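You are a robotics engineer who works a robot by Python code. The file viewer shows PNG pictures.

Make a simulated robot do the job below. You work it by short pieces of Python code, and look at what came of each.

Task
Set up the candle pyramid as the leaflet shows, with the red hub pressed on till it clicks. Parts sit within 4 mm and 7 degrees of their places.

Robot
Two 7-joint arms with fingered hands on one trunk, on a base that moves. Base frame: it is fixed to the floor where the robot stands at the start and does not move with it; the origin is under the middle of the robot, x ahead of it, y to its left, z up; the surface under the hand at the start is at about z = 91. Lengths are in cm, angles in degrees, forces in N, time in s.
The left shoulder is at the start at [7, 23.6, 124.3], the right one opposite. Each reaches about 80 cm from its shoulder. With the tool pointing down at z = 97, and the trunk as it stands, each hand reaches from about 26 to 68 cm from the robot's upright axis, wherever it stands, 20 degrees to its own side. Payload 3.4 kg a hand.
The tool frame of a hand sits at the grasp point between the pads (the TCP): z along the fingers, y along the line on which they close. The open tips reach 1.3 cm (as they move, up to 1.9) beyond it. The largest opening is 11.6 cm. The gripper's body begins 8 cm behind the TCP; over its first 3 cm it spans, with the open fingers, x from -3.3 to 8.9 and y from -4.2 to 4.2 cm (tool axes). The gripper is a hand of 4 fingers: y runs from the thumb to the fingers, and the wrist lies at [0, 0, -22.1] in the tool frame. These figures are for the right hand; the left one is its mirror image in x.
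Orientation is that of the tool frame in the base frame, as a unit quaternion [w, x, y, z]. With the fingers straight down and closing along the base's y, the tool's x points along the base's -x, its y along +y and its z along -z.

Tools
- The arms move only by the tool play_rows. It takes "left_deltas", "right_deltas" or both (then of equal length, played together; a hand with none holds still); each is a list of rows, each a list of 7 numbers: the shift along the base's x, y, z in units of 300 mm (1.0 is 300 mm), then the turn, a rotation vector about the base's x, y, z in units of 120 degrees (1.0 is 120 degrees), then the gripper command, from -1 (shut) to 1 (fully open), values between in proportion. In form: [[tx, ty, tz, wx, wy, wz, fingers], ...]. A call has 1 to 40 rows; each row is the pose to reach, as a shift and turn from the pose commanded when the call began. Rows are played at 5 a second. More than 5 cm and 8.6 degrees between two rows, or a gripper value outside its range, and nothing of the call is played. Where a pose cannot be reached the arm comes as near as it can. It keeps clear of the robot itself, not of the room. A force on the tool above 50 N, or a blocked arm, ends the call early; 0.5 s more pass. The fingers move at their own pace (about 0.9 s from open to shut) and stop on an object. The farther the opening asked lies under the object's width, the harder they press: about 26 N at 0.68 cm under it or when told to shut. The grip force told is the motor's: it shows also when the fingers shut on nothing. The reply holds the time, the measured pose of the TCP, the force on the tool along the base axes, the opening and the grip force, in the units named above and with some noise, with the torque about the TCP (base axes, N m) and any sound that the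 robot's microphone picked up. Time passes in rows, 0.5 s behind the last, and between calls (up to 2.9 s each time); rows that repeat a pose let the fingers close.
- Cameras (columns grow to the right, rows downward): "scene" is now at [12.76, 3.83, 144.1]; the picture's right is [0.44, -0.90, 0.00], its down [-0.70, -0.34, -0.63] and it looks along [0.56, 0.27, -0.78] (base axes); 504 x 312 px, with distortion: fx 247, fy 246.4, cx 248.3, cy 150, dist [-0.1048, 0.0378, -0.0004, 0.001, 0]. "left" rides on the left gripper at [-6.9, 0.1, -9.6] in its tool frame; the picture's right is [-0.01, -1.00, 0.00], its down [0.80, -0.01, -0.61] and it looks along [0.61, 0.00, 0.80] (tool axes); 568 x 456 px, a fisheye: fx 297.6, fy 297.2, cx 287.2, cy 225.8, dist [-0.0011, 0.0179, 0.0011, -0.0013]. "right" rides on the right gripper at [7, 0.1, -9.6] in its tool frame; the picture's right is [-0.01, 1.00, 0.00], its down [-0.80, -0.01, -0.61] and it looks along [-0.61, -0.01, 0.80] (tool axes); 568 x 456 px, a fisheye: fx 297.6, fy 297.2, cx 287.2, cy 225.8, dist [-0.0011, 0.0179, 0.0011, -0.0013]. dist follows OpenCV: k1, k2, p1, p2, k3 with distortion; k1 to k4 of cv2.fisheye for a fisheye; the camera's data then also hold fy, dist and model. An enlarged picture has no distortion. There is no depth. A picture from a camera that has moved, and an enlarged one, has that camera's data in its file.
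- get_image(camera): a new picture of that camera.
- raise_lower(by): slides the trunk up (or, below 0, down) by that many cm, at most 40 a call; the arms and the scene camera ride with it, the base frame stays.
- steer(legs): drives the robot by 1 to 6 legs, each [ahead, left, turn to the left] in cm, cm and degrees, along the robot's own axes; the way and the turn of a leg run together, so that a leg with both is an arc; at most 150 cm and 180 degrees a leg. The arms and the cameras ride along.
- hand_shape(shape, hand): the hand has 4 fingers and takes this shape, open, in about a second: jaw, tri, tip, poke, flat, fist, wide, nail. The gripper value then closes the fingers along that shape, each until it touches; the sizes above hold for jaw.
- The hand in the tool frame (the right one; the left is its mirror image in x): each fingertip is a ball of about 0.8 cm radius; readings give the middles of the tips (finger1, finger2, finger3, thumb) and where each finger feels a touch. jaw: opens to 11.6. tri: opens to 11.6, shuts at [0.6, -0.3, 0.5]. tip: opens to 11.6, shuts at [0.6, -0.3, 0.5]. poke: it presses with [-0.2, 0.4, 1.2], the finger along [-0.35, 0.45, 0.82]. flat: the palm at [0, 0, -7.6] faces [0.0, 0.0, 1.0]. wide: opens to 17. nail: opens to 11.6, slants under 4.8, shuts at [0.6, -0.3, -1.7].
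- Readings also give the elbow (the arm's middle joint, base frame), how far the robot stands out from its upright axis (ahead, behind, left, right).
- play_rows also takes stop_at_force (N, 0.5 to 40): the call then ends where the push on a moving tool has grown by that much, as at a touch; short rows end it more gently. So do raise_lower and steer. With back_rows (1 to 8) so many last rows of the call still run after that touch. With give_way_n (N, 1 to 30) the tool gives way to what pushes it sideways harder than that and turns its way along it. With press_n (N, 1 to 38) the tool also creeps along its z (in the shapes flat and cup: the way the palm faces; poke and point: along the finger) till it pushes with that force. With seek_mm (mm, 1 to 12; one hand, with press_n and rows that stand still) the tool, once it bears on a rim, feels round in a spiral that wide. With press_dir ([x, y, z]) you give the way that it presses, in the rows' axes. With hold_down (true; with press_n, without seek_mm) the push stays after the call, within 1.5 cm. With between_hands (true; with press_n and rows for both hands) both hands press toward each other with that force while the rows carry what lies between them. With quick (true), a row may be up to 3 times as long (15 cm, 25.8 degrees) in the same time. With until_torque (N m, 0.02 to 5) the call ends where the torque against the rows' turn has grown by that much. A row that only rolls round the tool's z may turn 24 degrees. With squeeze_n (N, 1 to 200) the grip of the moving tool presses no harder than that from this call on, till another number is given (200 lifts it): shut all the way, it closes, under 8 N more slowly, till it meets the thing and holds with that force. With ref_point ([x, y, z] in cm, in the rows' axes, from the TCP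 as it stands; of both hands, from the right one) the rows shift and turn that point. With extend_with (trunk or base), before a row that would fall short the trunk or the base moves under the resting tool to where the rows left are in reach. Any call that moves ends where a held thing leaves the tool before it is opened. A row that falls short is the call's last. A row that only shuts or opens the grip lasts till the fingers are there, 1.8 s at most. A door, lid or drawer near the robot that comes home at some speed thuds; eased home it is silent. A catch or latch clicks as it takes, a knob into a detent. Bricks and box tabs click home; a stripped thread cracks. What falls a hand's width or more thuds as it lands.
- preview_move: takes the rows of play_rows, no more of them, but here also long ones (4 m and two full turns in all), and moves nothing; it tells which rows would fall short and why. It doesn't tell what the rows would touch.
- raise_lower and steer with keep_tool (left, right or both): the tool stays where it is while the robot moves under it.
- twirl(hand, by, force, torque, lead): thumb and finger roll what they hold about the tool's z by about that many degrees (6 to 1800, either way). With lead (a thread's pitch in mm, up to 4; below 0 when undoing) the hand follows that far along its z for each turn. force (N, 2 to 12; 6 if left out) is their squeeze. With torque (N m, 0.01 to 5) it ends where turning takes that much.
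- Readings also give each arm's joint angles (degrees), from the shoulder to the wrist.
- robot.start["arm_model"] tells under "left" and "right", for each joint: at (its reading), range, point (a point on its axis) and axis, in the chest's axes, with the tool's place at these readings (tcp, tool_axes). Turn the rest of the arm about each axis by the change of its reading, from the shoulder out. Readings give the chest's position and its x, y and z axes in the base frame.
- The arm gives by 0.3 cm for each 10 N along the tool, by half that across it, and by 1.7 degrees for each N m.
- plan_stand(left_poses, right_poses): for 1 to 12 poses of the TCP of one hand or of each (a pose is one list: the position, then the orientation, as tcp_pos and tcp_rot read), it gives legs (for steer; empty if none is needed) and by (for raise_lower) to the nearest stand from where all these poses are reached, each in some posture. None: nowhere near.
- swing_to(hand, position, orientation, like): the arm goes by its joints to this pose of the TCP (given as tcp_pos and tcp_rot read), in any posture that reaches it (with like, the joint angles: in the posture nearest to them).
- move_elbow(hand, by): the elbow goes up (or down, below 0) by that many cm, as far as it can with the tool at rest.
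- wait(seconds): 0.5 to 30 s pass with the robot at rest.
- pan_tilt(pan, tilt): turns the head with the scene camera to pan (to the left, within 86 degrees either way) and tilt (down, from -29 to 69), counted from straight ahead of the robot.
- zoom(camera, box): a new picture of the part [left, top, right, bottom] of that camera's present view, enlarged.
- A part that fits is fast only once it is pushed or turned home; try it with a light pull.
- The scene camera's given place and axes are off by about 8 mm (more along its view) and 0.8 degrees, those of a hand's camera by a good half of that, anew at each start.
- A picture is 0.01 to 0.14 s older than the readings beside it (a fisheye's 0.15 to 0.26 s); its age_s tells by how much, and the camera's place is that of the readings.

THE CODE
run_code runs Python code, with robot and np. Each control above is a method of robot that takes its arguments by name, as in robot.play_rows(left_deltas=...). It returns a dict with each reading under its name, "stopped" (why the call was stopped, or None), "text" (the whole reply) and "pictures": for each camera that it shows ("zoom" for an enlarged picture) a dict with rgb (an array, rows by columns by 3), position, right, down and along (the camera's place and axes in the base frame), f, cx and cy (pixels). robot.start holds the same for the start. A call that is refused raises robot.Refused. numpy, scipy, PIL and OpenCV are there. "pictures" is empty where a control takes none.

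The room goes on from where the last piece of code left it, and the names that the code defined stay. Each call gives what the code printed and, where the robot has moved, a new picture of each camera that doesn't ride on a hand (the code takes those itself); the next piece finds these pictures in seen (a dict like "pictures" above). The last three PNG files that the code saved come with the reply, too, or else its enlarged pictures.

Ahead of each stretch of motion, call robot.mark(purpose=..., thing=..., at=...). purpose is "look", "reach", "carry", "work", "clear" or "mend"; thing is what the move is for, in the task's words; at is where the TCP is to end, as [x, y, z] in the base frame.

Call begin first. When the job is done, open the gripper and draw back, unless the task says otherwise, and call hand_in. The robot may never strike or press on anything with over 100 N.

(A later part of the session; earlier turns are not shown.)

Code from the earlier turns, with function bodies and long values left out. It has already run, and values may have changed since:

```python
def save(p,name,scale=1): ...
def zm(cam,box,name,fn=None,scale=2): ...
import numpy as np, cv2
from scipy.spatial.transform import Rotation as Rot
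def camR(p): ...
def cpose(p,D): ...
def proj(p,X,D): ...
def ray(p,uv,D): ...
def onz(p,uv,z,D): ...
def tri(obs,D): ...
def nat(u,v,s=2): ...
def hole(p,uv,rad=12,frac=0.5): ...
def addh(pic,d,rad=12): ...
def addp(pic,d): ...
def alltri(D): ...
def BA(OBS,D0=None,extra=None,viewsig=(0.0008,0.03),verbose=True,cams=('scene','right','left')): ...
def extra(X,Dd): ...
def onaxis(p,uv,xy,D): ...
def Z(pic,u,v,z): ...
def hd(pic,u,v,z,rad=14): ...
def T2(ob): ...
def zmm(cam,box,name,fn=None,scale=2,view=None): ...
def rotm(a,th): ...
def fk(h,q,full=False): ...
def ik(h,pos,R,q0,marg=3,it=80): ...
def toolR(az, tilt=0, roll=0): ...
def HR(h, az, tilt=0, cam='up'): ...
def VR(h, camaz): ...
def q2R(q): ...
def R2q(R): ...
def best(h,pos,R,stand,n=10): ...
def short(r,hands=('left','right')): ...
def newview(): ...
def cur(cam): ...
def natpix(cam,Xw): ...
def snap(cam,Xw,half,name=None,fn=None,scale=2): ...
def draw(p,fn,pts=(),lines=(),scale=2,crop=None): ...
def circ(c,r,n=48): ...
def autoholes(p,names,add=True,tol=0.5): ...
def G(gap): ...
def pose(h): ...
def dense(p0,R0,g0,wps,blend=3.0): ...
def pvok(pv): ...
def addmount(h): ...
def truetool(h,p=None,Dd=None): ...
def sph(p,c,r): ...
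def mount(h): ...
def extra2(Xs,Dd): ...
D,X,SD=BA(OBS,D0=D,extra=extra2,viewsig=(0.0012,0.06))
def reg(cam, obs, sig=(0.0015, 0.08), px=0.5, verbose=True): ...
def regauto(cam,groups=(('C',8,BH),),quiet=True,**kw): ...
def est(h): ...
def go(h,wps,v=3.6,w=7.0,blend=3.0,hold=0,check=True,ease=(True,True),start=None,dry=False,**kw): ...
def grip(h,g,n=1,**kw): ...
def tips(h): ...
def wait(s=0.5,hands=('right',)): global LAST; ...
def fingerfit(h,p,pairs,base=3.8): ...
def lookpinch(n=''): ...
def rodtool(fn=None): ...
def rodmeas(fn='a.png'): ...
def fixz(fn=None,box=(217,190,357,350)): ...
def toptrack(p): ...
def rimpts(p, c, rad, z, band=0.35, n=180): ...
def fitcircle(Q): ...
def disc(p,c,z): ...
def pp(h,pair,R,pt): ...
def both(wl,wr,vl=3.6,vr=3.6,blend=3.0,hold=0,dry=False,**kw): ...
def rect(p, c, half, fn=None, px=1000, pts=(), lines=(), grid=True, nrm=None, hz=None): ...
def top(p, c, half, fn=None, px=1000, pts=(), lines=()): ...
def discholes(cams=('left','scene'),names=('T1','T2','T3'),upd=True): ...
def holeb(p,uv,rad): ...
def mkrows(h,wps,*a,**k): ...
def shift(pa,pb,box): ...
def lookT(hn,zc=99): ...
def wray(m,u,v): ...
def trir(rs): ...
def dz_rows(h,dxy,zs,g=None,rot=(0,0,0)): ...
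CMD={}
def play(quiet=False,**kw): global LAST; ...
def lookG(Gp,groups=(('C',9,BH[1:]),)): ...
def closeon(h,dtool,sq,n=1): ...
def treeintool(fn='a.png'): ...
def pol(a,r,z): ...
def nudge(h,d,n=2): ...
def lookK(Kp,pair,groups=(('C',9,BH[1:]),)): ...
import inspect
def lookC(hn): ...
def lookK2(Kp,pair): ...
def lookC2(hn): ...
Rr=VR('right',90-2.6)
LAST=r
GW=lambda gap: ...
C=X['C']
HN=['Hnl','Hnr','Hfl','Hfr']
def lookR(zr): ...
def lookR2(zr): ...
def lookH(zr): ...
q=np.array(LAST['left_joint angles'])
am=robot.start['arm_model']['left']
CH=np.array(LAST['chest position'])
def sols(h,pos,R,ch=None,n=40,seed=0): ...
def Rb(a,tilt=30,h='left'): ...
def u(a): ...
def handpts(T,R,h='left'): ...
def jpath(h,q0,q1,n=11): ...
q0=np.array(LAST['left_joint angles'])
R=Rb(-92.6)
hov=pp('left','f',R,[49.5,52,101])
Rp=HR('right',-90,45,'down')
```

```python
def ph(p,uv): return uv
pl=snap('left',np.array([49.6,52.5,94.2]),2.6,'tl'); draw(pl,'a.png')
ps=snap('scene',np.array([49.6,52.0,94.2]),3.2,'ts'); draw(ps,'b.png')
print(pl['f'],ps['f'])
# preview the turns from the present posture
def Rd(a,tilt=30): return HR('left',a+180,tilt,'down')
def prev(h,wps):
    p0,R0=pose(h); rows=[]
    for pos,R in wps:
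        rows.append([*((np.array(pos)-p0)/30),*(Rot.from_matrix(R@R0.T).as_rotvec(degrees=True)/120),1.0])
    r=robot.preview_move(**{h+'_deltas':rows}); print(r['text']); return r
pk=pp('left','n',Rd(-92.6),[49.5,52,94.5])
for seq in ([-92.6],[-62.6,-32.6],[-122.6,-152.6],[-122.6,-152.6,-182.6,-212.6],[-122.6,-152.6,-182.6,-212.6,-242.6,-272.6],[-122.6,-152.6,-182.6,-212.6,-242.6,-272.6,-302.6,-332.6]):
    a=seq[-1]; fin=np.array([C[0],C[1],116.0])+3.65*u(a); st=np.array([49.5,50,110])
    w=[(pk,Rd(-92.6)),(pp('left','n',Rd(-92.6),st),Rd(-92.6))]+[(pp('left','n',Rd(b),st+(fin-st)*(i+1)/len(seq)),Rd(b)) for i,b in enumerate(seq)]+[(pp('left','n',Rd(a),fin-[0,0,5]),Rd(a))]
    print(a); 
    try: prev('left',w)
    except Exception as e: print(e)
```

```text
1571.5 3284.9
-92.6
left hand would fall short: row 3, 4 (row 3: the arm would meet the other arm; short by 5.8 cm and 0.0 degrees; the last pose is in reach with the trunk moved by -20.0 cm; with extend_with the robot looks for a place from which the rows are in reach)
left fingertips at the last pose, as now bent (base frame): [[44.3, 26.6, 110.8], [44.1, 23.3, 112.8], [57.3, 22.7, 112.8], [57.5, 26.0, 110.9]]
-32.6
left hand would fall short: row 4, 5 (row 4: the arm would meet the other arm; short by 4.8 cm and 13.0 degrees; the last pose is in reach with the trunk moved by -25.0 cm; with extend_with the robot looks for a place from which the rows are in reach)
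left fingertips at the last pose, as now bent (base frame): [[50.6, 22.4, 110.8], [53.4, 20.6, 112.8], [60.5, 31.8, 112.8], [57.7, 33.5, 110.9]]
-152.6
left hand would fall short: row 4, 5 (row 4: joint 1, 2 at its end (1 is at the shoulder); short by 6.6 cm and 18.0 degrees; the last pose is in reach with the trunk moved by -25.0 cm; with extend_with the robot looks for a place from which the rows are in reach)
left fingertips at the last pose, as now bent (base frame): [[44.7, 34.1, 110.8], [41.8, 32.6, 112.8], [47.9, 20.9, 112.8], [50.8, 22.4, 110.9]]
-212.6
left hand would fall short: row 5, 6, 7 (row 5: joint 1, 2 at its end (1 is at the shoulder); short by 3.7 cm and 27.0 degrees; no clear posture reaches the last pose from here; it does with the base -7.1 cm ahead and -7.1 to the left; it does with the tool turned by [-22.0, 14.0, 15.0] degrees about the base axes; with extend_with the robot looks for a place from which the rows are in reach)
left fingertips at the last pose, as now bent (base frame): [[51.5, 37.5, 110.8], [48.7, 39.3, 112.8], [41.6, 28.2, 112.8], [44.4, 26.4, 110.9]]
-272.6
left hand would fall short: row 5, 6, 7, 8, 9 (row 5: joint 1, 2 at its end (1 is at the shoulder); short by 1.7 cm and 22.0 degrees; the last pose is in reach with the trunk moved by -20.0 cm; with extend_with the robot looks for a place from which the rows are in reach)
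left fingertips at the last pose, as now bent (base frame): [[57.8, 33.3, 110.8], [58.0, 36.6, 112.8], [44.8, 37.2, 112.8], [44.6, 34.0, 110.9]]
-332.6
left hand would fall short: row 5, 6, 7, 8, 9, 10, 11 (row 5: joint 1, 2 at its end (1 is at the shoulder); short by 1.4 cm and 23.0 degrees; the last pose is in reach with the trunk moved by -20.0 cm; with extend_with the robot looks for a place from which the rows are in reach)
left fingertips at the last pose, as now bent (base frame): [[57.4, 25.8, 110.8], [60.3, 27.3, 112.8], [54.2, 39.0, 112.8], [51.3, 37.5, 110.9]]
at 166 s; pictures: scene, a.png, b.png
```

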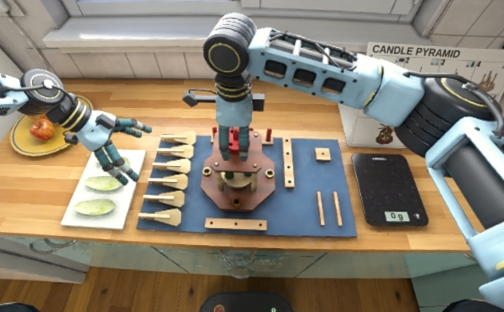

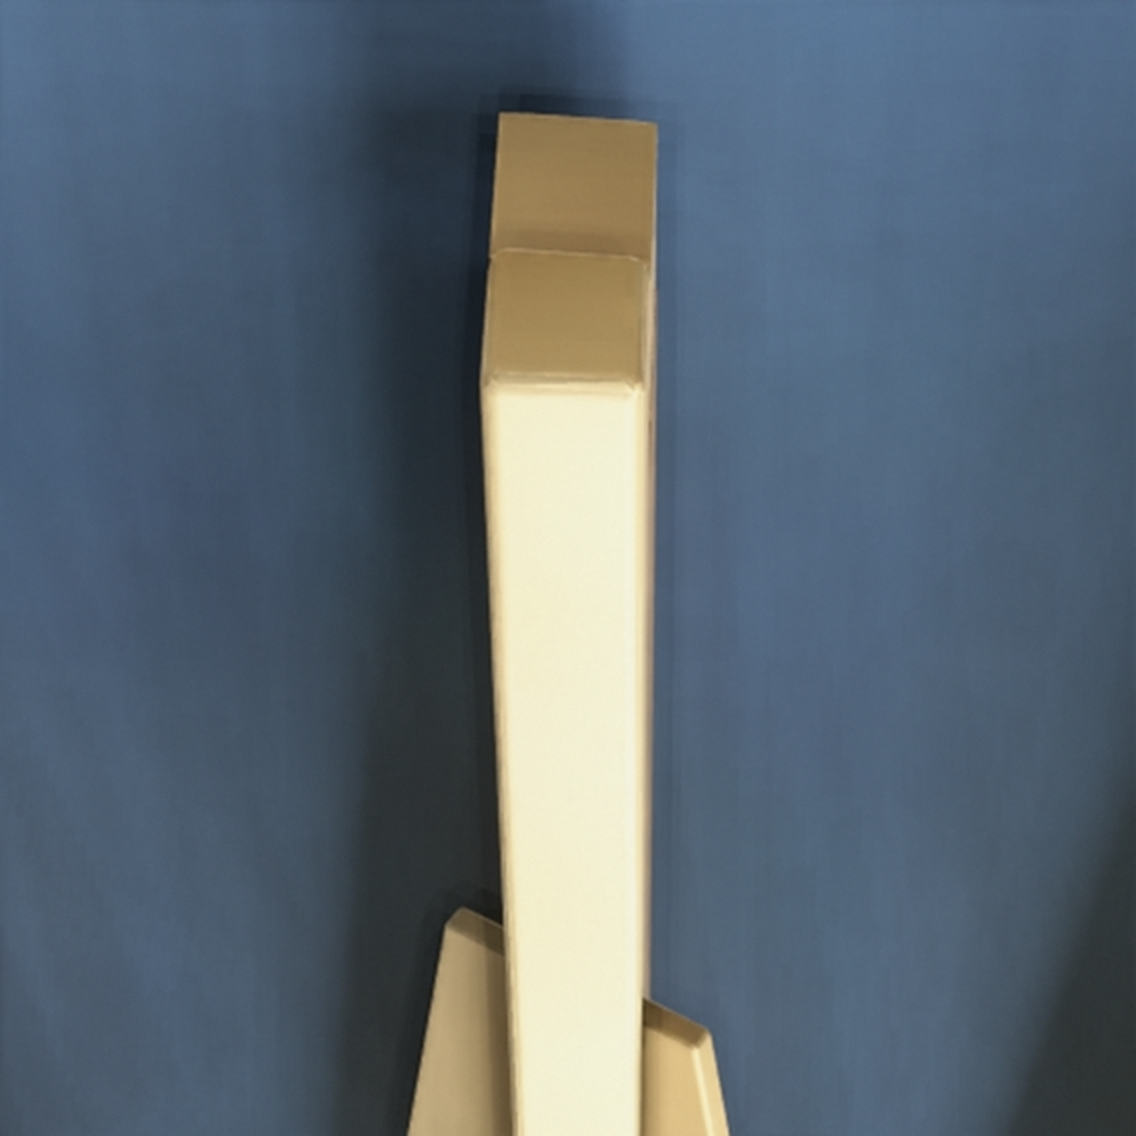

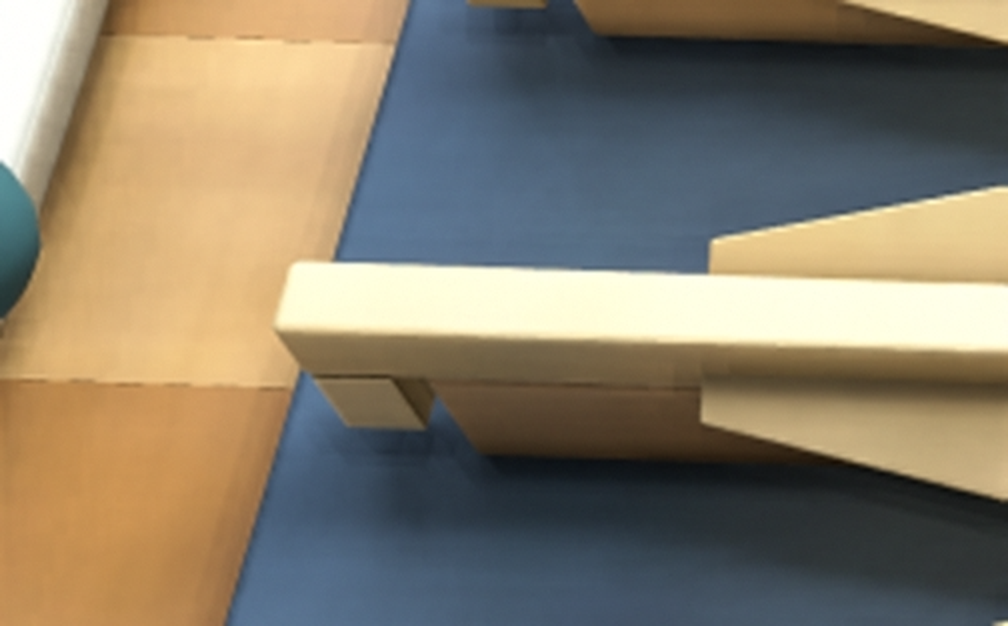

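```python
R=Rd(-92.6); hov=pp('left','n',R,[49.5,52,98.0])
for like in ([45,64,-67,98,-82,62,19],[20,55,-35,98,-96,76,19],[60,65,-85,98,-76,56,18]):
    q1=ik('left',hov-CH,R,np.array(like,float))[0]; print(q1.round(),hov.round(1)); jpath('left',q0,q1,6)
# blade measures
def P3(uvl,uvs): return tri([(pl,nat(*uvl)),(ps,nat(*uvs))],D)
for nm,a_,b_ in [('top near',(482,385),(275,328)),('top far',(645,390),(292,262)),('arm low near',(492,253),(303,375)),('peg low near',(499,112),(346,427)),('paddle low',(463,908),(701,422)),('paddle high',(710,1045),(711,241))]:
    print(nm,P3(a_,b_))
```

```text
[ 47.  67. -65. 102. -80.  65.  22.] [49.4 50.6 99.3]
0.0 [ 50.7  53.7 105.3] [ 0.   -0.5  -0.87] min [ 43.2  50.2 102.5] max [ 58.1  67.4 124.5]
0.2 [ 49.7  63.2 106.3] [ 0.11 -0.43 -0.9 ] min [ 41.   58.4 103.4] max [ 57.6  76.2 126. ]
0.4 [ 47.5  66.5 104.6] [ 0.15 -0.44 -0.88] min [ 38.4  61.1 101.8] max [ 55.6  79.4 124.1]
0.6 [ 46.7  64.1 101.7] [ 0.13 -0.5  -0.86] min [37.8 58.7 98.7] max [ 54.8  77.4 120.5]
0.8 [47.7 57.8 99.6] [ 0.06 -0.54 -0.84] min [39.4 53.2 96.5] max [ 55.6  71.7 118. ]
1.0 [49.4 50.6 99.3] [-0.02 -0.5  -0.87] min [41.9 46.7 96.5] max [ 57.1  64.3 118.4]
[ 23.  56. -33. 102. -94.  79.  23.] [49.4 50.6 99.3]
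0.0 [ 50.7  53.7 105.3] [ 0.   -0.5  -0.87] min [ 43.2  50.2 102.5] max [ 58.1  67.4 124.5]
0.2 [ 49.3  61.9 106.1] [ 0.08 -0.45 -0.89] min [ 41.1  57.5 103.3] max [ 57.1  75.1 125.7]
0.4 [ 47.1  65.2 104.5] [ 0.1  -0.45 -0.89] min [ 38.6  60.3 101.7] max [ 55.1  78.4 124. ]
0.6 [ 46.1  63.7 101.6] [ 0.07 -0.49 -0.87] min [37.7 58.8 98.7] max [ 54.1  77.1 120.7]
0.8 [47.1 58.3 99.4] [ 0.02 -0.52 -0.85] min [39.2 54.  96.3] max [ 54.8  72.1 118.2]
1.0 [49.4 50.6 99.3] [-0.02 -0.5  -0.87] min [41.9 46.7 96.5] max [ 57.1  64.3 118.4]
[ 63.  68. -84. 102. -75.  60.  20.] [49.4 50.6 99.3]
0.0 [ 50.7  53.7 105.3] [ 0.   -0.5  -0.87] min [ 43.2  50.2 102.5] max [ 58.1  67.4 124.5]
0.2 [ 49.7  64.  106.5] [ 0.13 -0.43 -0.89] min [ 40.8  59.  103.5] max [ 57.6  77.  126.1]
0.4 [ 47.5  67.3 104.6] [ 0.18 -0.45 -0.87] min [ 38.1  61.5 101.6] max [ 55.6  80.  123.8]
0.6 [ 46.9  63.9 101.5] [ 0.16 -0.52 -0.84] min [37.7 58.3 98.4] max [ 55.   77.3 119.9]
0.8 [47.9 57.  99.5] [ 0.07 -0.57 -0.82] min [39.5 52.3 96.3] max [ 55.8  71.  117.5]
1.0 [49.4 50.6 99.3] [-0.02 -0.5  -0.87] min [41.9 46.7 96.5] max [ 57.1  64.3 118.4]
top near (array([49.2059239 , 54.11355326, 94.61445966]), [0.035754347056889936, 0.03575434705689922])
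top far (array([49.98058044, 54.10897428, 94.58972238]), [0.0028982568834891955, 0.00289825688347474])
arm low near (array([49.19530478, 54.14213759, 93.66309223]), [0.017678474882242556, 0.017678474882226968])
peg low near (array([49.18459493, 54.09807538, 92.51199522]), [0.032148848454953284, 0.03214884845494929])
paddle low (array([48.66290098, 50.08826627, 93.66715174]), [0.00289234351460854, 0.002892343514596382])
paddle high (array([50.19672412, 49.992842  , 94.63164606]), [0.032452799400997816, 0.03245279940100729])
at 166 s; pictures: none, as the robot has not moved
```

```python
p0=pose('right')[0]
Rp=HR('right',-90,45,'down')
robot.mark(purpose="clear", thing="red hub", at=[49,4,110])
gr=GW(11.6)
r=go('right',[(p0+[0,0,5],Rr,GW(7.0)),([50.3,18,116],HR('right',-180,10,'down'),gr),([49,4,110],Rp,gr)],v=3.0,w=8.2,blend=2.0)
R=Rd(-92.6); hov=pp('left','n',R,[49.5,52.1,99.5])
q1=ik('left',hov-np.array(LAST['chest position']),R,np.array([45,64,-67,98,-82,62,19.]))[0]
qq=Rot.from_matrix(R).as_quat(); quat=[qq[3],qq[0],qq[1],qq[2]]
robot.mark(purpose="reach", thing="blade", at=pp('left','n',R,[49.5,52.1,94.4]).round(1).tolist())
r=robot.swing_to(hand='left',position=hov.round(2).tolist(),orientation=[float(x) for x in quat],like=q1.round(1).tolist()); LAST=r; newview(); CMD['left']=hov.copy(); short(r,('left',)); print(r['left_elbow'])
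save(cur('left'),'a.png',2); save(cur('right'),'b.png',2)
```

```text
PREVIEW: right hand would fall short: row 27, 28 (row 27: joint 3, 7 at its end (1 is at the shoulder); short by 0.1 cm and 8.0 degrees; another posture of the arm reaches the last pose; with extend_with the robot looks for a place from which the rows are in reach)
right fingertips at the last pose, as now bent (base frame): [[44.5, 3.0, 108.4], [44.5, 5.7, 111.1], [53.3, 5.7, 110.9], [53.3, 3.1, 108.4]]
Traceback (most recent call last):
  File "code123", line 6, in <module>
    r=go('right',[(p0+[0,0,5],Rr,GW(7.0)),([50.3,18,116],HR('right',-180,10,'down'),gr),([49,4,110],Rp,gr)],v=3.0,w=8.2,blend=2.0)
RuntimeError: preview
at 166 s; pictures: scene
```

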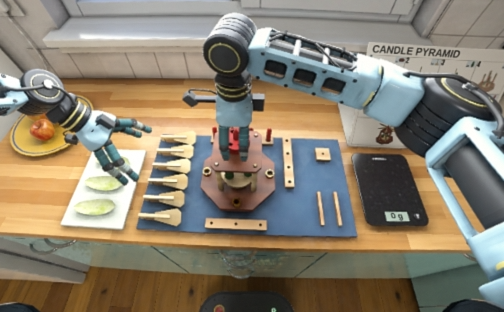

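```python
p0=pose('right')[0]
for az,th,dist in [(-110,45,25),(-115,45,25),(-120,40,25),(-110,35,25)]:
    Rp=HR('right',az,th,'down'); pos=np.array([C[0],C[1],110.0])+dist*u(az)
    print(az,th,pos.round(1),[s for s in sols('right',pos,Rp,n=25) if s[1][5]<0][:2])
    prev('right',[(p0+[0,0,5],Rr),((p0+pos)/2+[0,0,5],HR('right',-180,10,'down')),(pos,Rp)])
```

```text
-110 45 [ 42.6   6.4 110. ] [(11, [-15, 36, 20, 133, 83, -91, -136]), (11, [-23, 53, 21, 133, 91, -76, -135])]
every row is in reach
right fingertips at the last pose, as now bent (base frame): [[38.0, 7.0, 108.4], [39.0, 9.5, 111.1], [47.3, 6.6, 110.9], [46.3, 4.1, 108.4]]
-115 45 [ 40.6   7.3 110. ] [(3, [-11, 10, 26, 141, 66, -111, -139]), (3, [-23, 34, 24, 141, 80, -88, -131])]
right hand would fall short: row 3 (row 3: joint 4 at its end (1 is at the shoulder); short by 8.3 cm and 46.0 degrees; another posture of the arm reaches the last pose; with extend_with the robot looks for a place from which the rows are in reach)
right fingertips at the last pose, as now bent (base frame): [[36.1, 8.2, 108.4], [37.2, 10.6, 111.1], [45.2, 7.0, 110.9], [44.1, 4.6, 108.4]]
-120 40 [ 38.6   8.3 110. ] []
right hand would fall short: row 3 (row 3: joint 4 at its end (1 is at the shoulder); short by 8.7 cm and 44.0 degrees; the last pose is in reach with the trunk moved by 10.0 cm; with extend_with the robot looks for a place from which the rows are in reach)
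right fingertips at the last pose, as now bent (base frame): [[34.2, 9.5, 108.5], [35.6, 12.0, 110.9], [43.3, 7.7, 110.8], [41.8, 5.2, 108.5]]
-110 35 [ 42.6   6.4 110. ] [(9, [-10, 47, 13, 135, 80, -91, -126]), (9, [-24, 74, 18, 135, 94, -66, -125])]
every row is in reach
right fingertips at the last pose, as now bent (base frame): [[37.9, 6.7, 108.6], [39.0, 9.7, 110.8], [47.3, 6.7, 110.6], [46.2, 3.8, 108.6]]
at 166 s; pictures: scene
```

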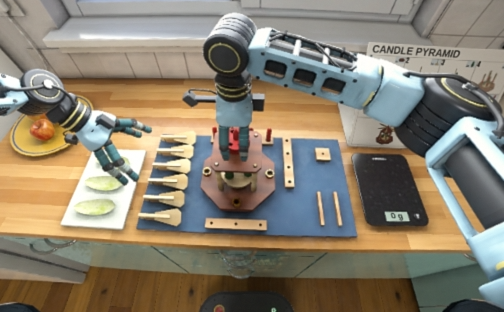

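```python
qr=np.array(LAST['right_joint angles']); CH=np.array(LAST['chest position'])
qa=ik('right',p0+[0,-3,5.5]-CH,Rr,qr)[0]; print(qa.round())
Rp=HR('right',-90,45,'down'); pos=np.array([50,4,110.0])
for like in ([36,75,-42,104,-61,72,16],[60,76,-70,104,-55,65,12]):
    q1r=ik('right',pos-CH,Rp,np.array(like,float))[0]; print(q1r.round()); jpath('right',qa,q1r,11)
```

```text
[  84.   16.  -76.   91.   85. -103.   76.]
[ 37.  72. -42. 102. -62.  74.  17.]
0.0 [ 51.1  26.9 115.7] [ 0.  0. -1.] min [ 43.6  23.3 114.4] max [ 58.7  35.8 137.7]
0.1 [ 59.5  27.9 115.8] [ 0.29  0.23 -0.93] min [ 50.   22.2 111.7] max [ 67.   34.7 136.2]
0.2 [ 67.2  26.6 118.3] [ 0.58  0.35 -0.74] min [ 54.5  18.8 112. ] max [ 74.3  32.  134.5]
0.3 [ 72.7  23.6 122.6] [ 0.79  0.41 -0.46] min [ 55.4  14.6 114.8] max [ 78.8  28.4 133.5]
0.4 [ 75.1  20.3 127.3] [ 0.88  0.45 -0.17] min [ 55.8  10.4 119.4] max [ 79.2  24.6 136.3]
0.5 [ 74.4  17.8 130.8] [0.85 0.53 0.07] min [ 55.8   6.2 122.5] max [ 78.3  22.2 138.8]
0.6 [ 71.2  16.7 132. ] [0.73 0.66 0.18] min [ 55.2   2.1 122.6] max [ 77.3  22.1 140.1]
0.7 [ 66.6  16.3 129.7] [0.56 0.82 0.13] min [ 54.2  -1.7 120.8] max [ 74.   21.7 136.7]
0.8 [ 61.3  15.  124.3] [ 0.38  0.92 -0.08] min [ 50.9  -5.3 116.3] max [ 69.3  19.1 130. ]
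0.9 [ 55.8  11.2 116.9] [ 0.19  0.9  -0.39] min [ 46.6  -8.6 111.9] max [ 63.7  15.3 125.6]
1.0 [ 50.   4. 110.] [ 0.    0.71 -0.71] min [ 42.6 -11.6 106.7] max [ 57.4   7.3 125.6]
[ 61.  76. -70. 102. -54.  68.  13.]
0.0 [ 51.1  26.9 115.7] [ 0.  0. -1.] min [ 43.6  23.3 114.4] max [ 58.7  35.8 137.7]
0.1 [ 59.5  27.  115.6] [ 0.3   0.18 -0.94] min [ 50.   21.8 111.6] max [ 67.   34.3 136.3]
0.2 [ 67.1  25.4 117.9] [ 0.58  0.29 -0.76] min [ 54.4  19.1 111.7] max [ 74.2  31.6 134.7]
0.3 [ 72.5  22.8 121.8] [ 0.78  0.35 -0.52] min [ 55.3  15.1 114.4] max [ 78.6  28.3 133.2]
0.4 [ 74.9  20.4 126.1] [ 0.87  0.42 -0.25] min [ 55.8  11.  118.6] max [ 79.1  25.  135.4]
0.5 [ 74.4  18.7 129.3] [ 0.85  0.53 -0.04] min [ 55.8   7.  121.2] max [ 78.2  24.1 137.7]
0.6 [ 71.6  17.9 130.2] [0.74 0.67 0.06] min [ 55.3   3.  121.9] max [ 77.5  23.9 138.1]
0.7 [ 67.2  17.2 128. ] [0.58 0.82 0.01] min [ 54.5  -0.8 120.2] max [ 74.5  22.8 134.6]
0.8 [ 62.   15.3 123. ] [ 0.39  0.9  -0.17] min [ 51.4  -4.6 115.8] max [ 69.9  19.8 129.2]
0.9 [ 56.2  11.1 116.3] [ 0.2   0.87 -0.44] min [ 47.   -8.2 111.9] max [ 64.1  15.4 126. ]
1.0 [ 50.   4. 110.] [ 0.    0.71 -0.71] min [ 42.6 -11.6 106.7] max [ 57.4   7.3 125.6]
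at 166 s; pictures: none, as the robot has not moved
```

```python
CUP={'N':np.array([42.83,30.3,0]),'R':np.array([50.75,21.6,0]),'L':np.array([51.5,38.3,0]),'F':np.array([59.45,29.55,0])}
for nm,pt,azs in [('W4',[63.3,21.15,97.4],(-100,-115,-130)),('W3',[63.6,26.4,97.4],(-90,-100,-110)),('R',[50.75,21.6,99.7],(-100,-115,-130)),('N',[42.83,30.3,99.7],(-115,-125,-135))]:
    for az in azs:
        R=HR('right',az,47,'down'); s=sols('right',pp('right','f',R,pt),R,n=25)
        print(nm,az,'unfl',[a for a in s if a[1][5]<0][:1],'fl',[a for a in s if a[1][5]>0][:1])
```

```text
W4 -100 unfl [(12, [38, 23, -37, 64, 81, -68, -160])] fl [(57, [57, 34, -75, 64, -66, 50, 17])]
W4 -115 unfl [(36, [46, 39, -65, 80, 90, -41, -136])] fl [(58, [62, 41, -89, 80, -73, 30, 42])]
W4 -130 unfl [(53, [42, 41, -65, 91, 63, -35, -100])] fl [(50, [61, 44, -91, 91, -114, 23, 92])]
W3 -90 unfl [(3, [86, -20, 144, 47, -83, -72, 142])] fl [(43, [60, 20, -76, 47, -64, 59, 7])]
W3 -100 unfl [(15, [55, 26, -71, 62, 105, -50, -157])] fl [(50, [60, 27, -81, 62, -66, 46, 21])]
W3 -110 unfl [(34, [51, 30, -69, 73, 92, -42, -138])] fl [(56, [64, 33, -91, 73, -70, 32, 38])]
R -100 unfl [(32, [25, 47, -45, 105, 84, -55, -140])] fl [(39, [47, 55, -74, 105, -83, 40, 40])]
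R -115 unfl [(29, [-2, 18, -12, 115, 51, -74, -135])] fl [(29, [71, 59, -106, 115, -110, 19, 84])]
R -130 unfl [(22, [72, 58, -110, 122, 22, -27, -39])] fl [(22, [-1, 35, -28, 122, -140, 55, 78])]
N -115 unfl [(18, [65, 48, -107, 126, 24, -32, -49])] fl [(15, [46, 50, -88, 126, -149, 37, 114])]
N -125 unfl [(15, [51, 47, -96, 129, 13, -44, -41])] fl []
N -135 unfl [(13, [35, 44, -85, 131, 4, -56, -39])] fl []
at 166 s; pictures: none, as the robot has not moved
```

```python
p0=pose('right')[0]
Rp=HR('right',-114,45,'down')
robot.mark(purpose="clear", thing="red hub", at=[51,5,109.7])
gr=GW(11.6)
r=go('right',[(p0+[0,0,5],Rr,GW(7.0)),([52,18,116],HR('right',-185,8,'down'),gr),([51,5,109.7],Rp,gr)],v=3.0,w=8.2,blend=2.0)
R=Rd(-92.6); hov=pp('left','n',R,[49.5,52.1,99.5])
q1=ik('left',hov-np.array(LAST['chest position']),R,np.array([45,64,-67,98,-82,62,19.]))[0]
qq=Rot.from_matrix(R).as_quat(); quat=[qq[3],qq[0],qq[1],qq[2]]
robot.mark(purpose="reach", thing="blade", at=pp('left','n',R,[49.5,52.1,94.4]).round(1).tolist())
r=robot.swing_to(hand='left',position=hov.round(2).tolist(),orientation=[float(x) for x in quat],like=q1.round(1).tolist()); LAST=r; newview(); CMD['left']=hov.copy(); short(r,('left',)); print(r['left_elbow'])
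save(cur('left'),'a.png',2); save(cur('right'),'b.png',2)
```

```text
right read-cmd [-0.02 -0.16 -0.8 ]
t=172.4 stop=None
 right pos [50.89, 4.99, 109.62] z [ 0.285  0.65  -0.705] x [-0.288 -0.643 -0.709] F [-0.9, -0.1, 0.1] T [0.0, 0.01, 0.03] gap 11.57 grip 0.1 q [60.9, 85.5, -74.6, 117.0, 116.3, -44.7, -141.6]
 extra: right joints allow a turn about the tool's z of: [310.0, -30.0]
 chest [6.38, 27.91, 133.41] base [6.1, 28.01, -0.3]
t=176.0 stop=None
 left pos [49.35, 50.64, 100.8] z [-0.021 -0.501 -0.865] x [-0.04  -0.864  0.501] F [-0.4, 0.0, -0.1] T [0.0, -0.03, 0.01] gap 11.6 grip 0.1 q [47.6, 67.6, -63.2, 103.4, -79.9, 67.0, 22.9]
 chest [6.36, 27.92, 133.39] base [6.1, 28.01, -0.3]
[23.33, 75.94, 125.81]
at 176 s; pictures: scene, a.png, b.png
```

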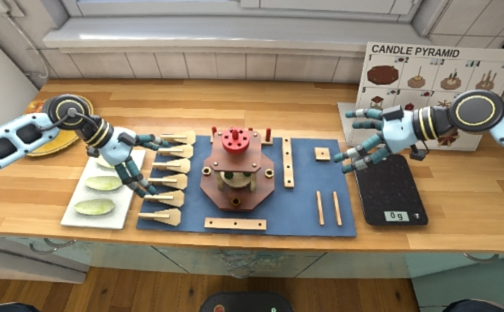

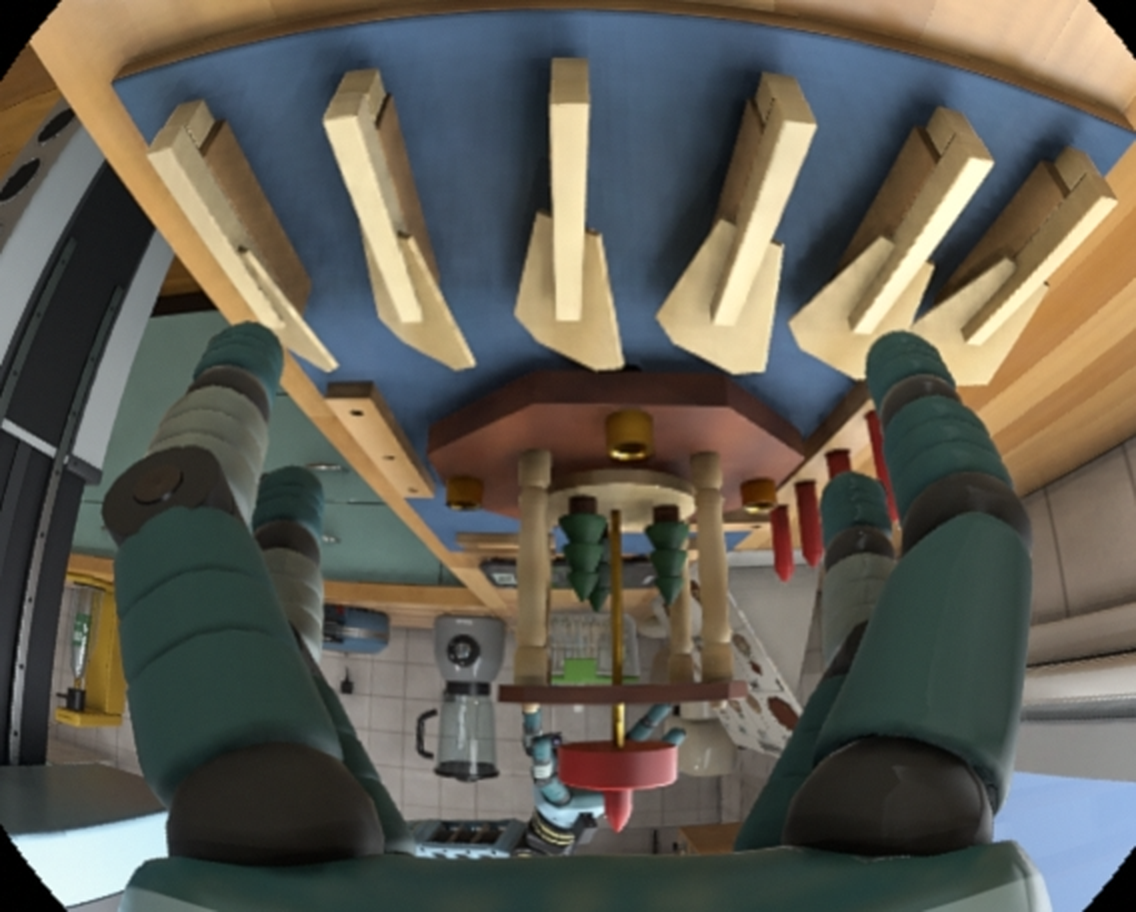

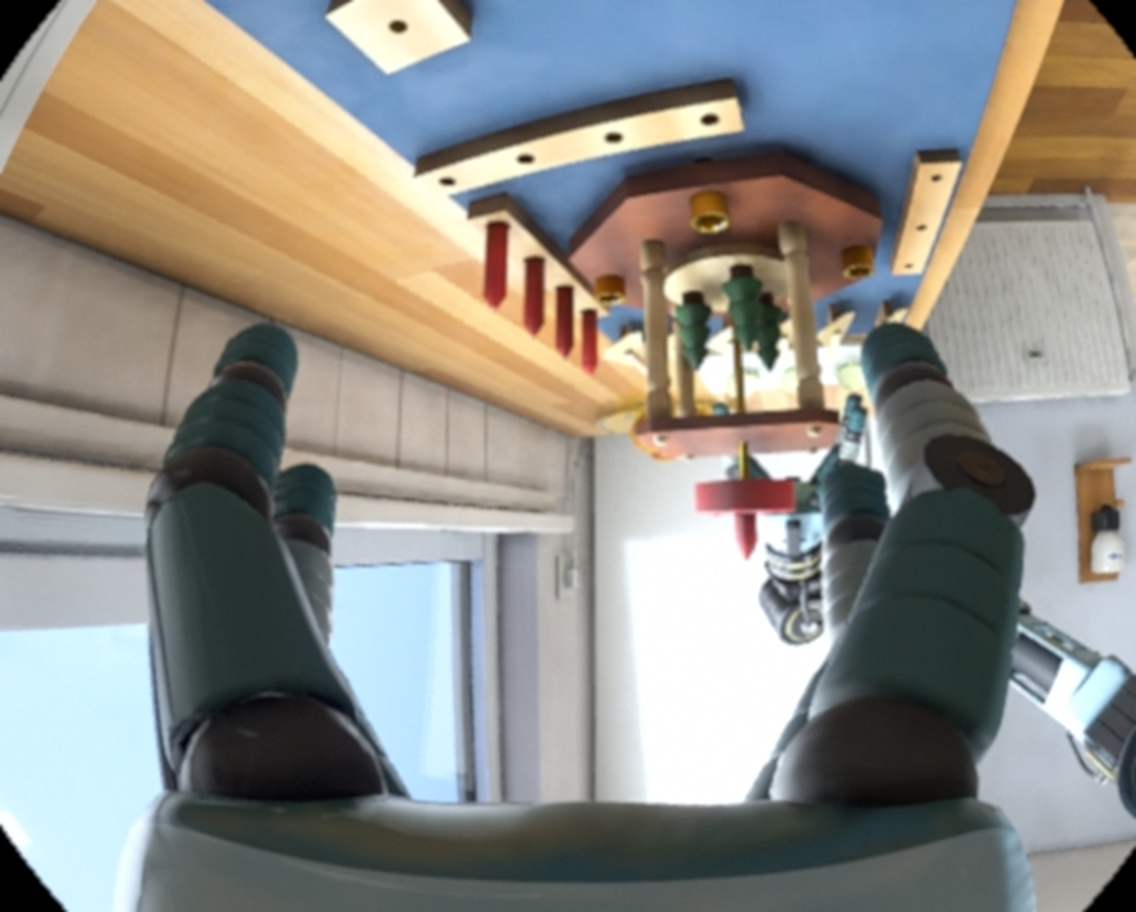

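```python
pk=pp('left','n',Rd(-92.6),[49.5,52,94.5])
for seq in ([-92.6],[-62.6,-32.6],[-122.6,-152.6],[-122.6,-152.6,-182.6,-212.6],[-122.6,-152.6,-182.6,-212.6,-242.6,-272.6],[-122.6,-152.6,-182.6,-212.6,-242.6,-272.6,-302.6,-332.6]):
    a=seq[-1]; fin=np.array([C[0],C[1],116.0])+3.65*u(a); st=np.array([49.5,50,110])
    w=[(pk,Rd(-92.6)),(pp('left','n',Rd(-92.6),st),Rd(-92.6))]+[(pp('left','n',Rd(b),st+(fin-st)*(i+1)/len(seq)),Rd(b)) for i,b in enumerate(seq)]+[(pp('left','n',Rd(a),fin-[0,0,5]),Rd(a))]
    p0,R0=pose('left'); rows=[[*((np.array(pos)-p0)/30),*(Rot.from_matrix(R@R0.T).as_rotvec(degrees=True)/120),1.0] for pos,R in w]
    print(a,robot.preview_move(left_deltas=rows)['text'].split('\n')[0])
pl=snap('left',np.array([49.5,50,94.2]),5,'tl'); draw(pl,'a.png')
pb=snap('left',np.array([51.3,37,94.5]),11,'tb'); draw(pb,'b.png',pts=[X['B%d'%i] for i in range(2,6)]+[X[k]+[0,0,12.3] for k in HN])
ps=snap('scene',np.array([49.5,49,94.2]),6.3,'ts'); draw(ps,'c.png')
```

```text
-92.6 every row is in reach
-32.6 every row is in reach
-152.6 every row is in reach
-212.6 every row is in reach
-272.6 left hand would fall short: row 8, 9 (row 8: joint 6, 7 at its end (1 is at the shoulder); short by 0.7 cm and 79.0 degrees; another posture of the arm reaches the last pose; with extend_with the robot looks for a place from which the rows are in reach)
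-332.6 left hand would fall short: row 8, 9, 10, 11 (row 8: joint 6, 7 at its end (1 is at the shoulder); short by 0.6 cm and 73.0 degrees; another posture of the arm reaches the last pose; with extend_with the robot looks for a place from which the rows are in reach)
at 176 s; pictures: scene, a.png, b.png, c.png
```

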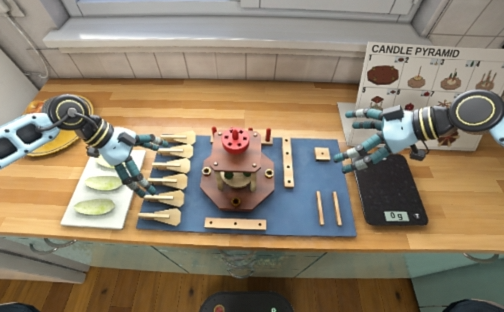

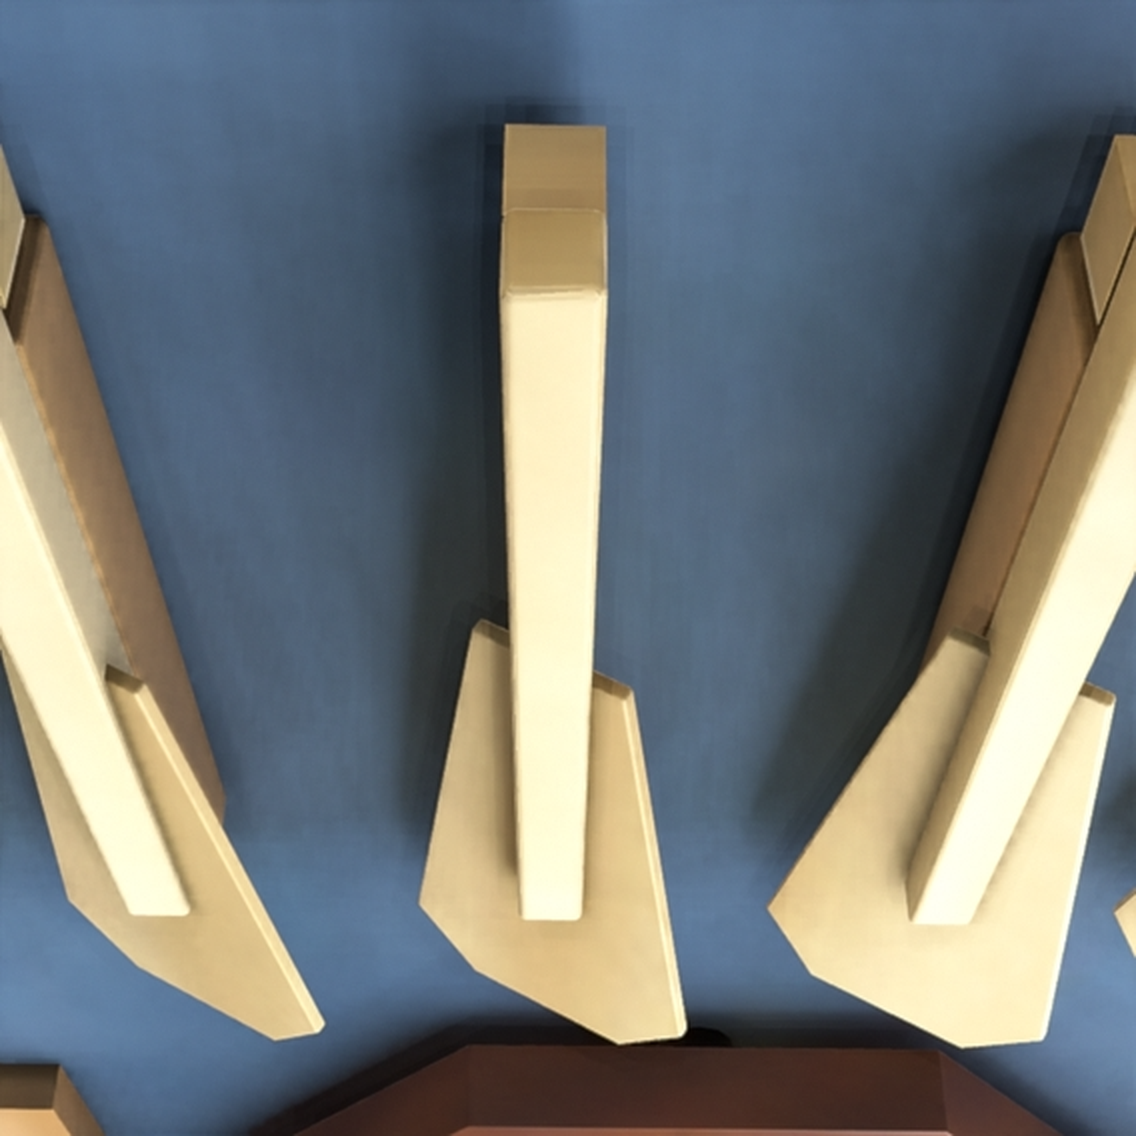

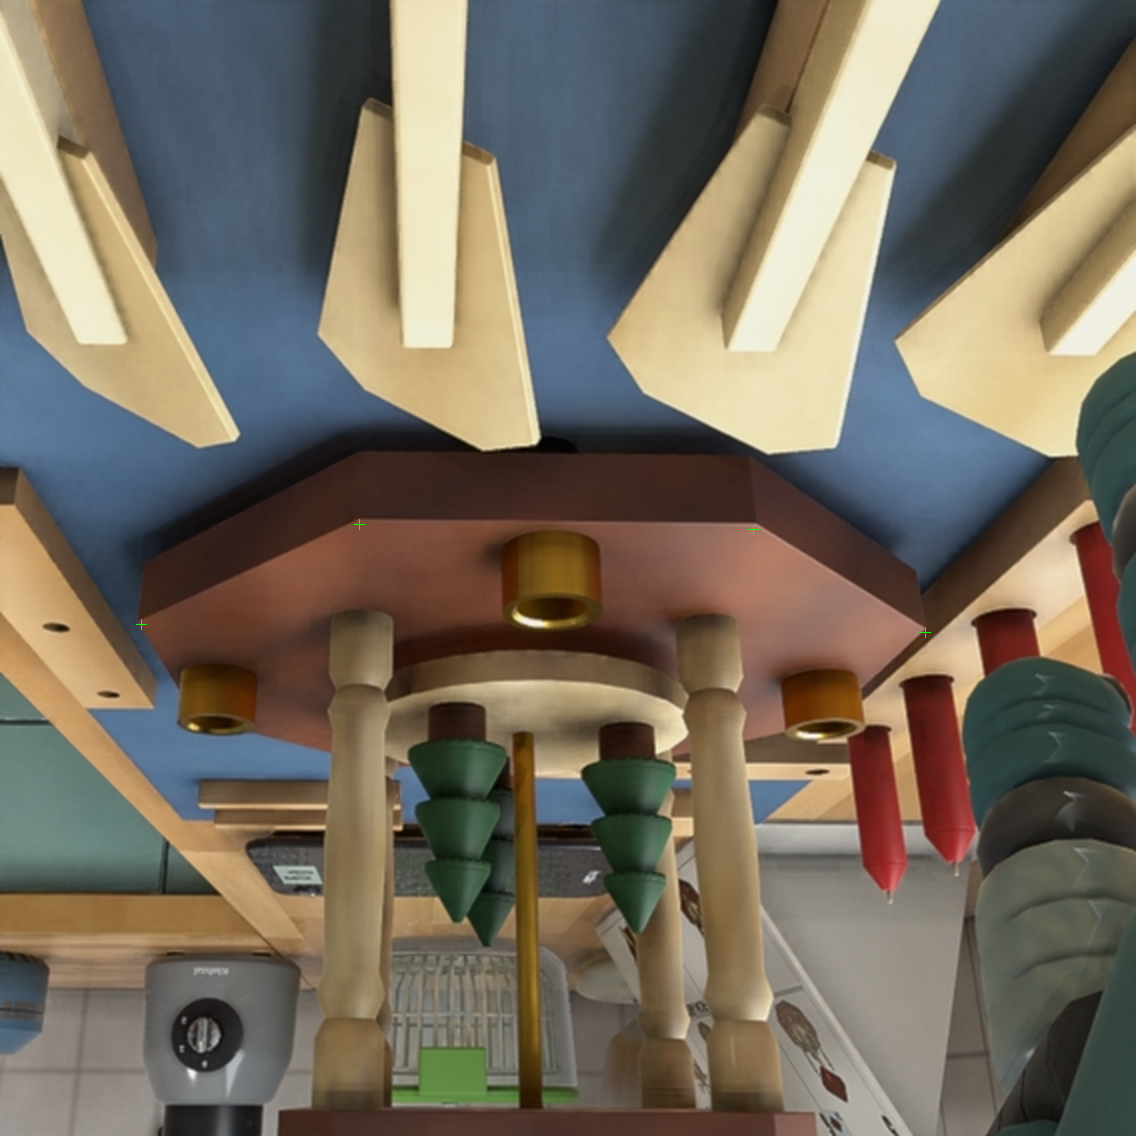

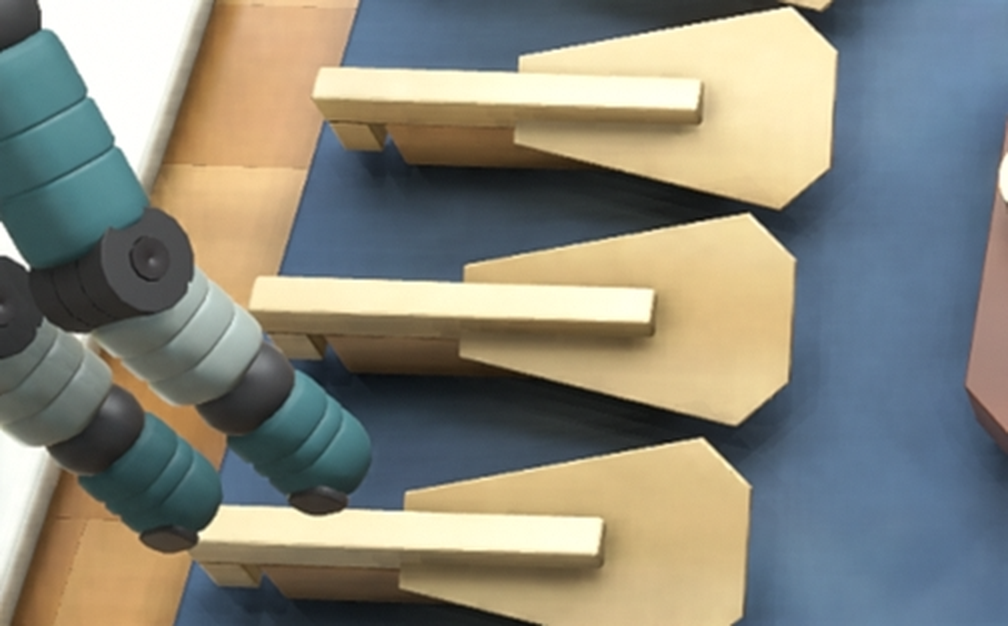

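```python
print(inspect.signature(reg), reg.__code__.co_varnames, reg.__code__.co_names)
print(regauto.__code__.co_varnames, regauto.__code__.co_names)
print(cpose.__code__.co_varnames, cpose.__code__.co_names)
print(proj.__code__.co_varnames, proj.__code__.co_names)
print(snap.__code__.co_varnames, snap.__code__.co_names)
print(pl.keys())
print([k for k in D.keys()])
```

```text
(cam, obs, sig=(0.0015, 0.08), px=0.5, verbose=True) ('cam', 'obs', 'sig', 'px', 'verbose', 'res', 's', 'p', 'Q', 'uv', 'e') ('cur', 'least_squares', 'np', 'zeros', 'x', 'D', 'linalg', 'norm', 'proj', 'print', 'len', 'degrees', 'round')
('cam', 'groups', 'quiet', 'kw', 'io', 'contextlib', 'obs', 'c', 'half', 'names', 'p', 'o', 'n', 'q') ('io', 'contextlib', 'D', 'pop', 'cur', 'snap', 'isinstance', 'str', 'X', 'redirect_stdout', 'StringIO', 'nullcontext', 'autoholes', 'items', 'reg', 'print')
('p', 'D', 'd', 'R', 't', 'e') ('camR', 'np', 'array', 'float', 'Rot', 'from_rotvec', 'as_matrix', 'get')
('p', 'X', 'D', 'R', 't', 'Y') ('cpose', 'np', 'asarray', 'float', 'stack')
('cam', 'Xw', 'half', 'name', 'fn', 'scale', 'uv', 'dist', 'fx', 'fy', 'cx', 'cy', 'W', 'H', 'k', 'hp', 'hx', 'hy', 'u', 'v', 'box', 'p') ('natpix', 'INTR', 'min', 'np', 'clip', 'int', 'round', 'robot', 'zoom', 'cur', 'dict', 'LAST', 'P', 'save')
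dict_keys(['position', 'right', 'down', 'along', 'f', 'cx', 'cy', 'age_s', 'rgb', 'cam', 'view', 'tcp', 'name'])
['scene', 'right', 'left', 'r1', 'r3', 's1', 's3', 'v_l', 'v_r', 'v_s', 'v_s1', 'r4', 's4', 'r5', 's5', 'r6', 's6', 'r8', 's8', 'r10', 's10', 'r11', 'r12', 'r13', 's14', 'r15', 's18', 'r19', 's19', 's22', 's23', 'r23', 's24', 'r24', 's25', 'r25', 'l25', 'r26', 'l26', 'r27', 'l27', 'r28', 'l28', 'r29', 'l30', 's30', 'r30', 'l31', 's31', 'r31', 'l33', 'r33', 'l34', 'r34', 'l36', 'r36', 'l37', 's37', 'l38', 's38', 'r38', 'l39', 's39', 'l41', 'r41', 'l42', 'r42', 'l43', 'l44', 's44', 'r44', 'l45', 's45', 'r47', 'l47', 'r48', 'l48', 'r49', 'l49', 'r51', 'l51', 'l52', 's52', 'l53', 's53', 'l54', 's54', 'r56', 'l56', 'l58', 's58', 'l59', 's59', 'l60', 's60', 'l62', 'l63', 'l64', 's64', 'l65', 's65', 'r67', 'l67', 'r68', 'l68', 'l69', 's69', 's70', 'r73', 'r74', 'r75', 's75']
at 176 s; pictures: none, as the robot has not moved
```

```python
reg('left',[(pb,X[k],nat(*uv)) for k,uv in [('B2',(140,622)),('B3',(359,518)),('B4',(753,523)),('B5',(925,629))]])
for nm,a_,b_ in [('top end near',(502,296),(249,309)),('top end far',(606,293),(257,276)),('arm low near',(503,210),(270,334)),('peg low near',(505,125),(289,358)),('top tip near',(522,920),(652,322)),('top tip far',(581,920),(656,289)),
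  ('pad in low',(474,630),(459,353)),('pad in high',(626,698),(465,265)),('pad wide low',(419,903),(738,425)),('pad tip low',(472,968),(788,382)),('pad tip high',(620,1044),(796,259)),('pad wide high',(681,1038),(751,213))]:
    q_,e_=tri([(pl,nat(*a_)),(ps,nat(*b_))],D); o=np.array([49.59,54.15,94.7]); d=q_-o
    print(nm,q_.round(2),'blade',np.round([d@u(-92.6),d@u(-2.6),d[2]],2),np.round(e_[0],3))
```

```text
reg left 4 pts [0.01 0.02 0.01] [0.01 0.11 0.07] res [0.9 0.8 0.4 0.4]
top end near [49.17 54.04 94.71] blade [ 0.13 -0.42  0.01] 0.018
top end far [49.94 54.05 94.7 ] blade [ 0.09  0.35 -0.  ] 0.008
arm low near [49.16 53.99 93.64] blade [ 0.18 -0.43 -1.06] 0.029
peg low near [49.16 53.97 92.55] blade [ 0.2  -0.42 -2.15] 0.041
top tip near [48.82 46.01 94.74] blade [ 8.16 -0.4   0.04] 0.003
top tip far [49.56 46.04 94.76] blade [8.1  0.34 0.06] 0.02
pad in low [48.56 50.   93.93] blade [ 4.19 -0.84 -0.77] 0.016
pad in high [50.11 49.92 94.78] blade [4.2  0.71 0.08] 0.014
pad wide low [47.24 44.41 93.31] blade [ 9.84 -1.9  -1.39] 0.012
pad tip low [47.93 43.42 93.77] blade [10.79 -1.17 -0.93] 0.026
pad tip high [50.07 43.29 94.98] blade [10.83  0.98  0.28] 0.007
pad wide high [50.89 44.2  95.42] blade [9.88 1.75 0.72] 0.018
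at 176 s; pictures: none, as the robot has not moved
```

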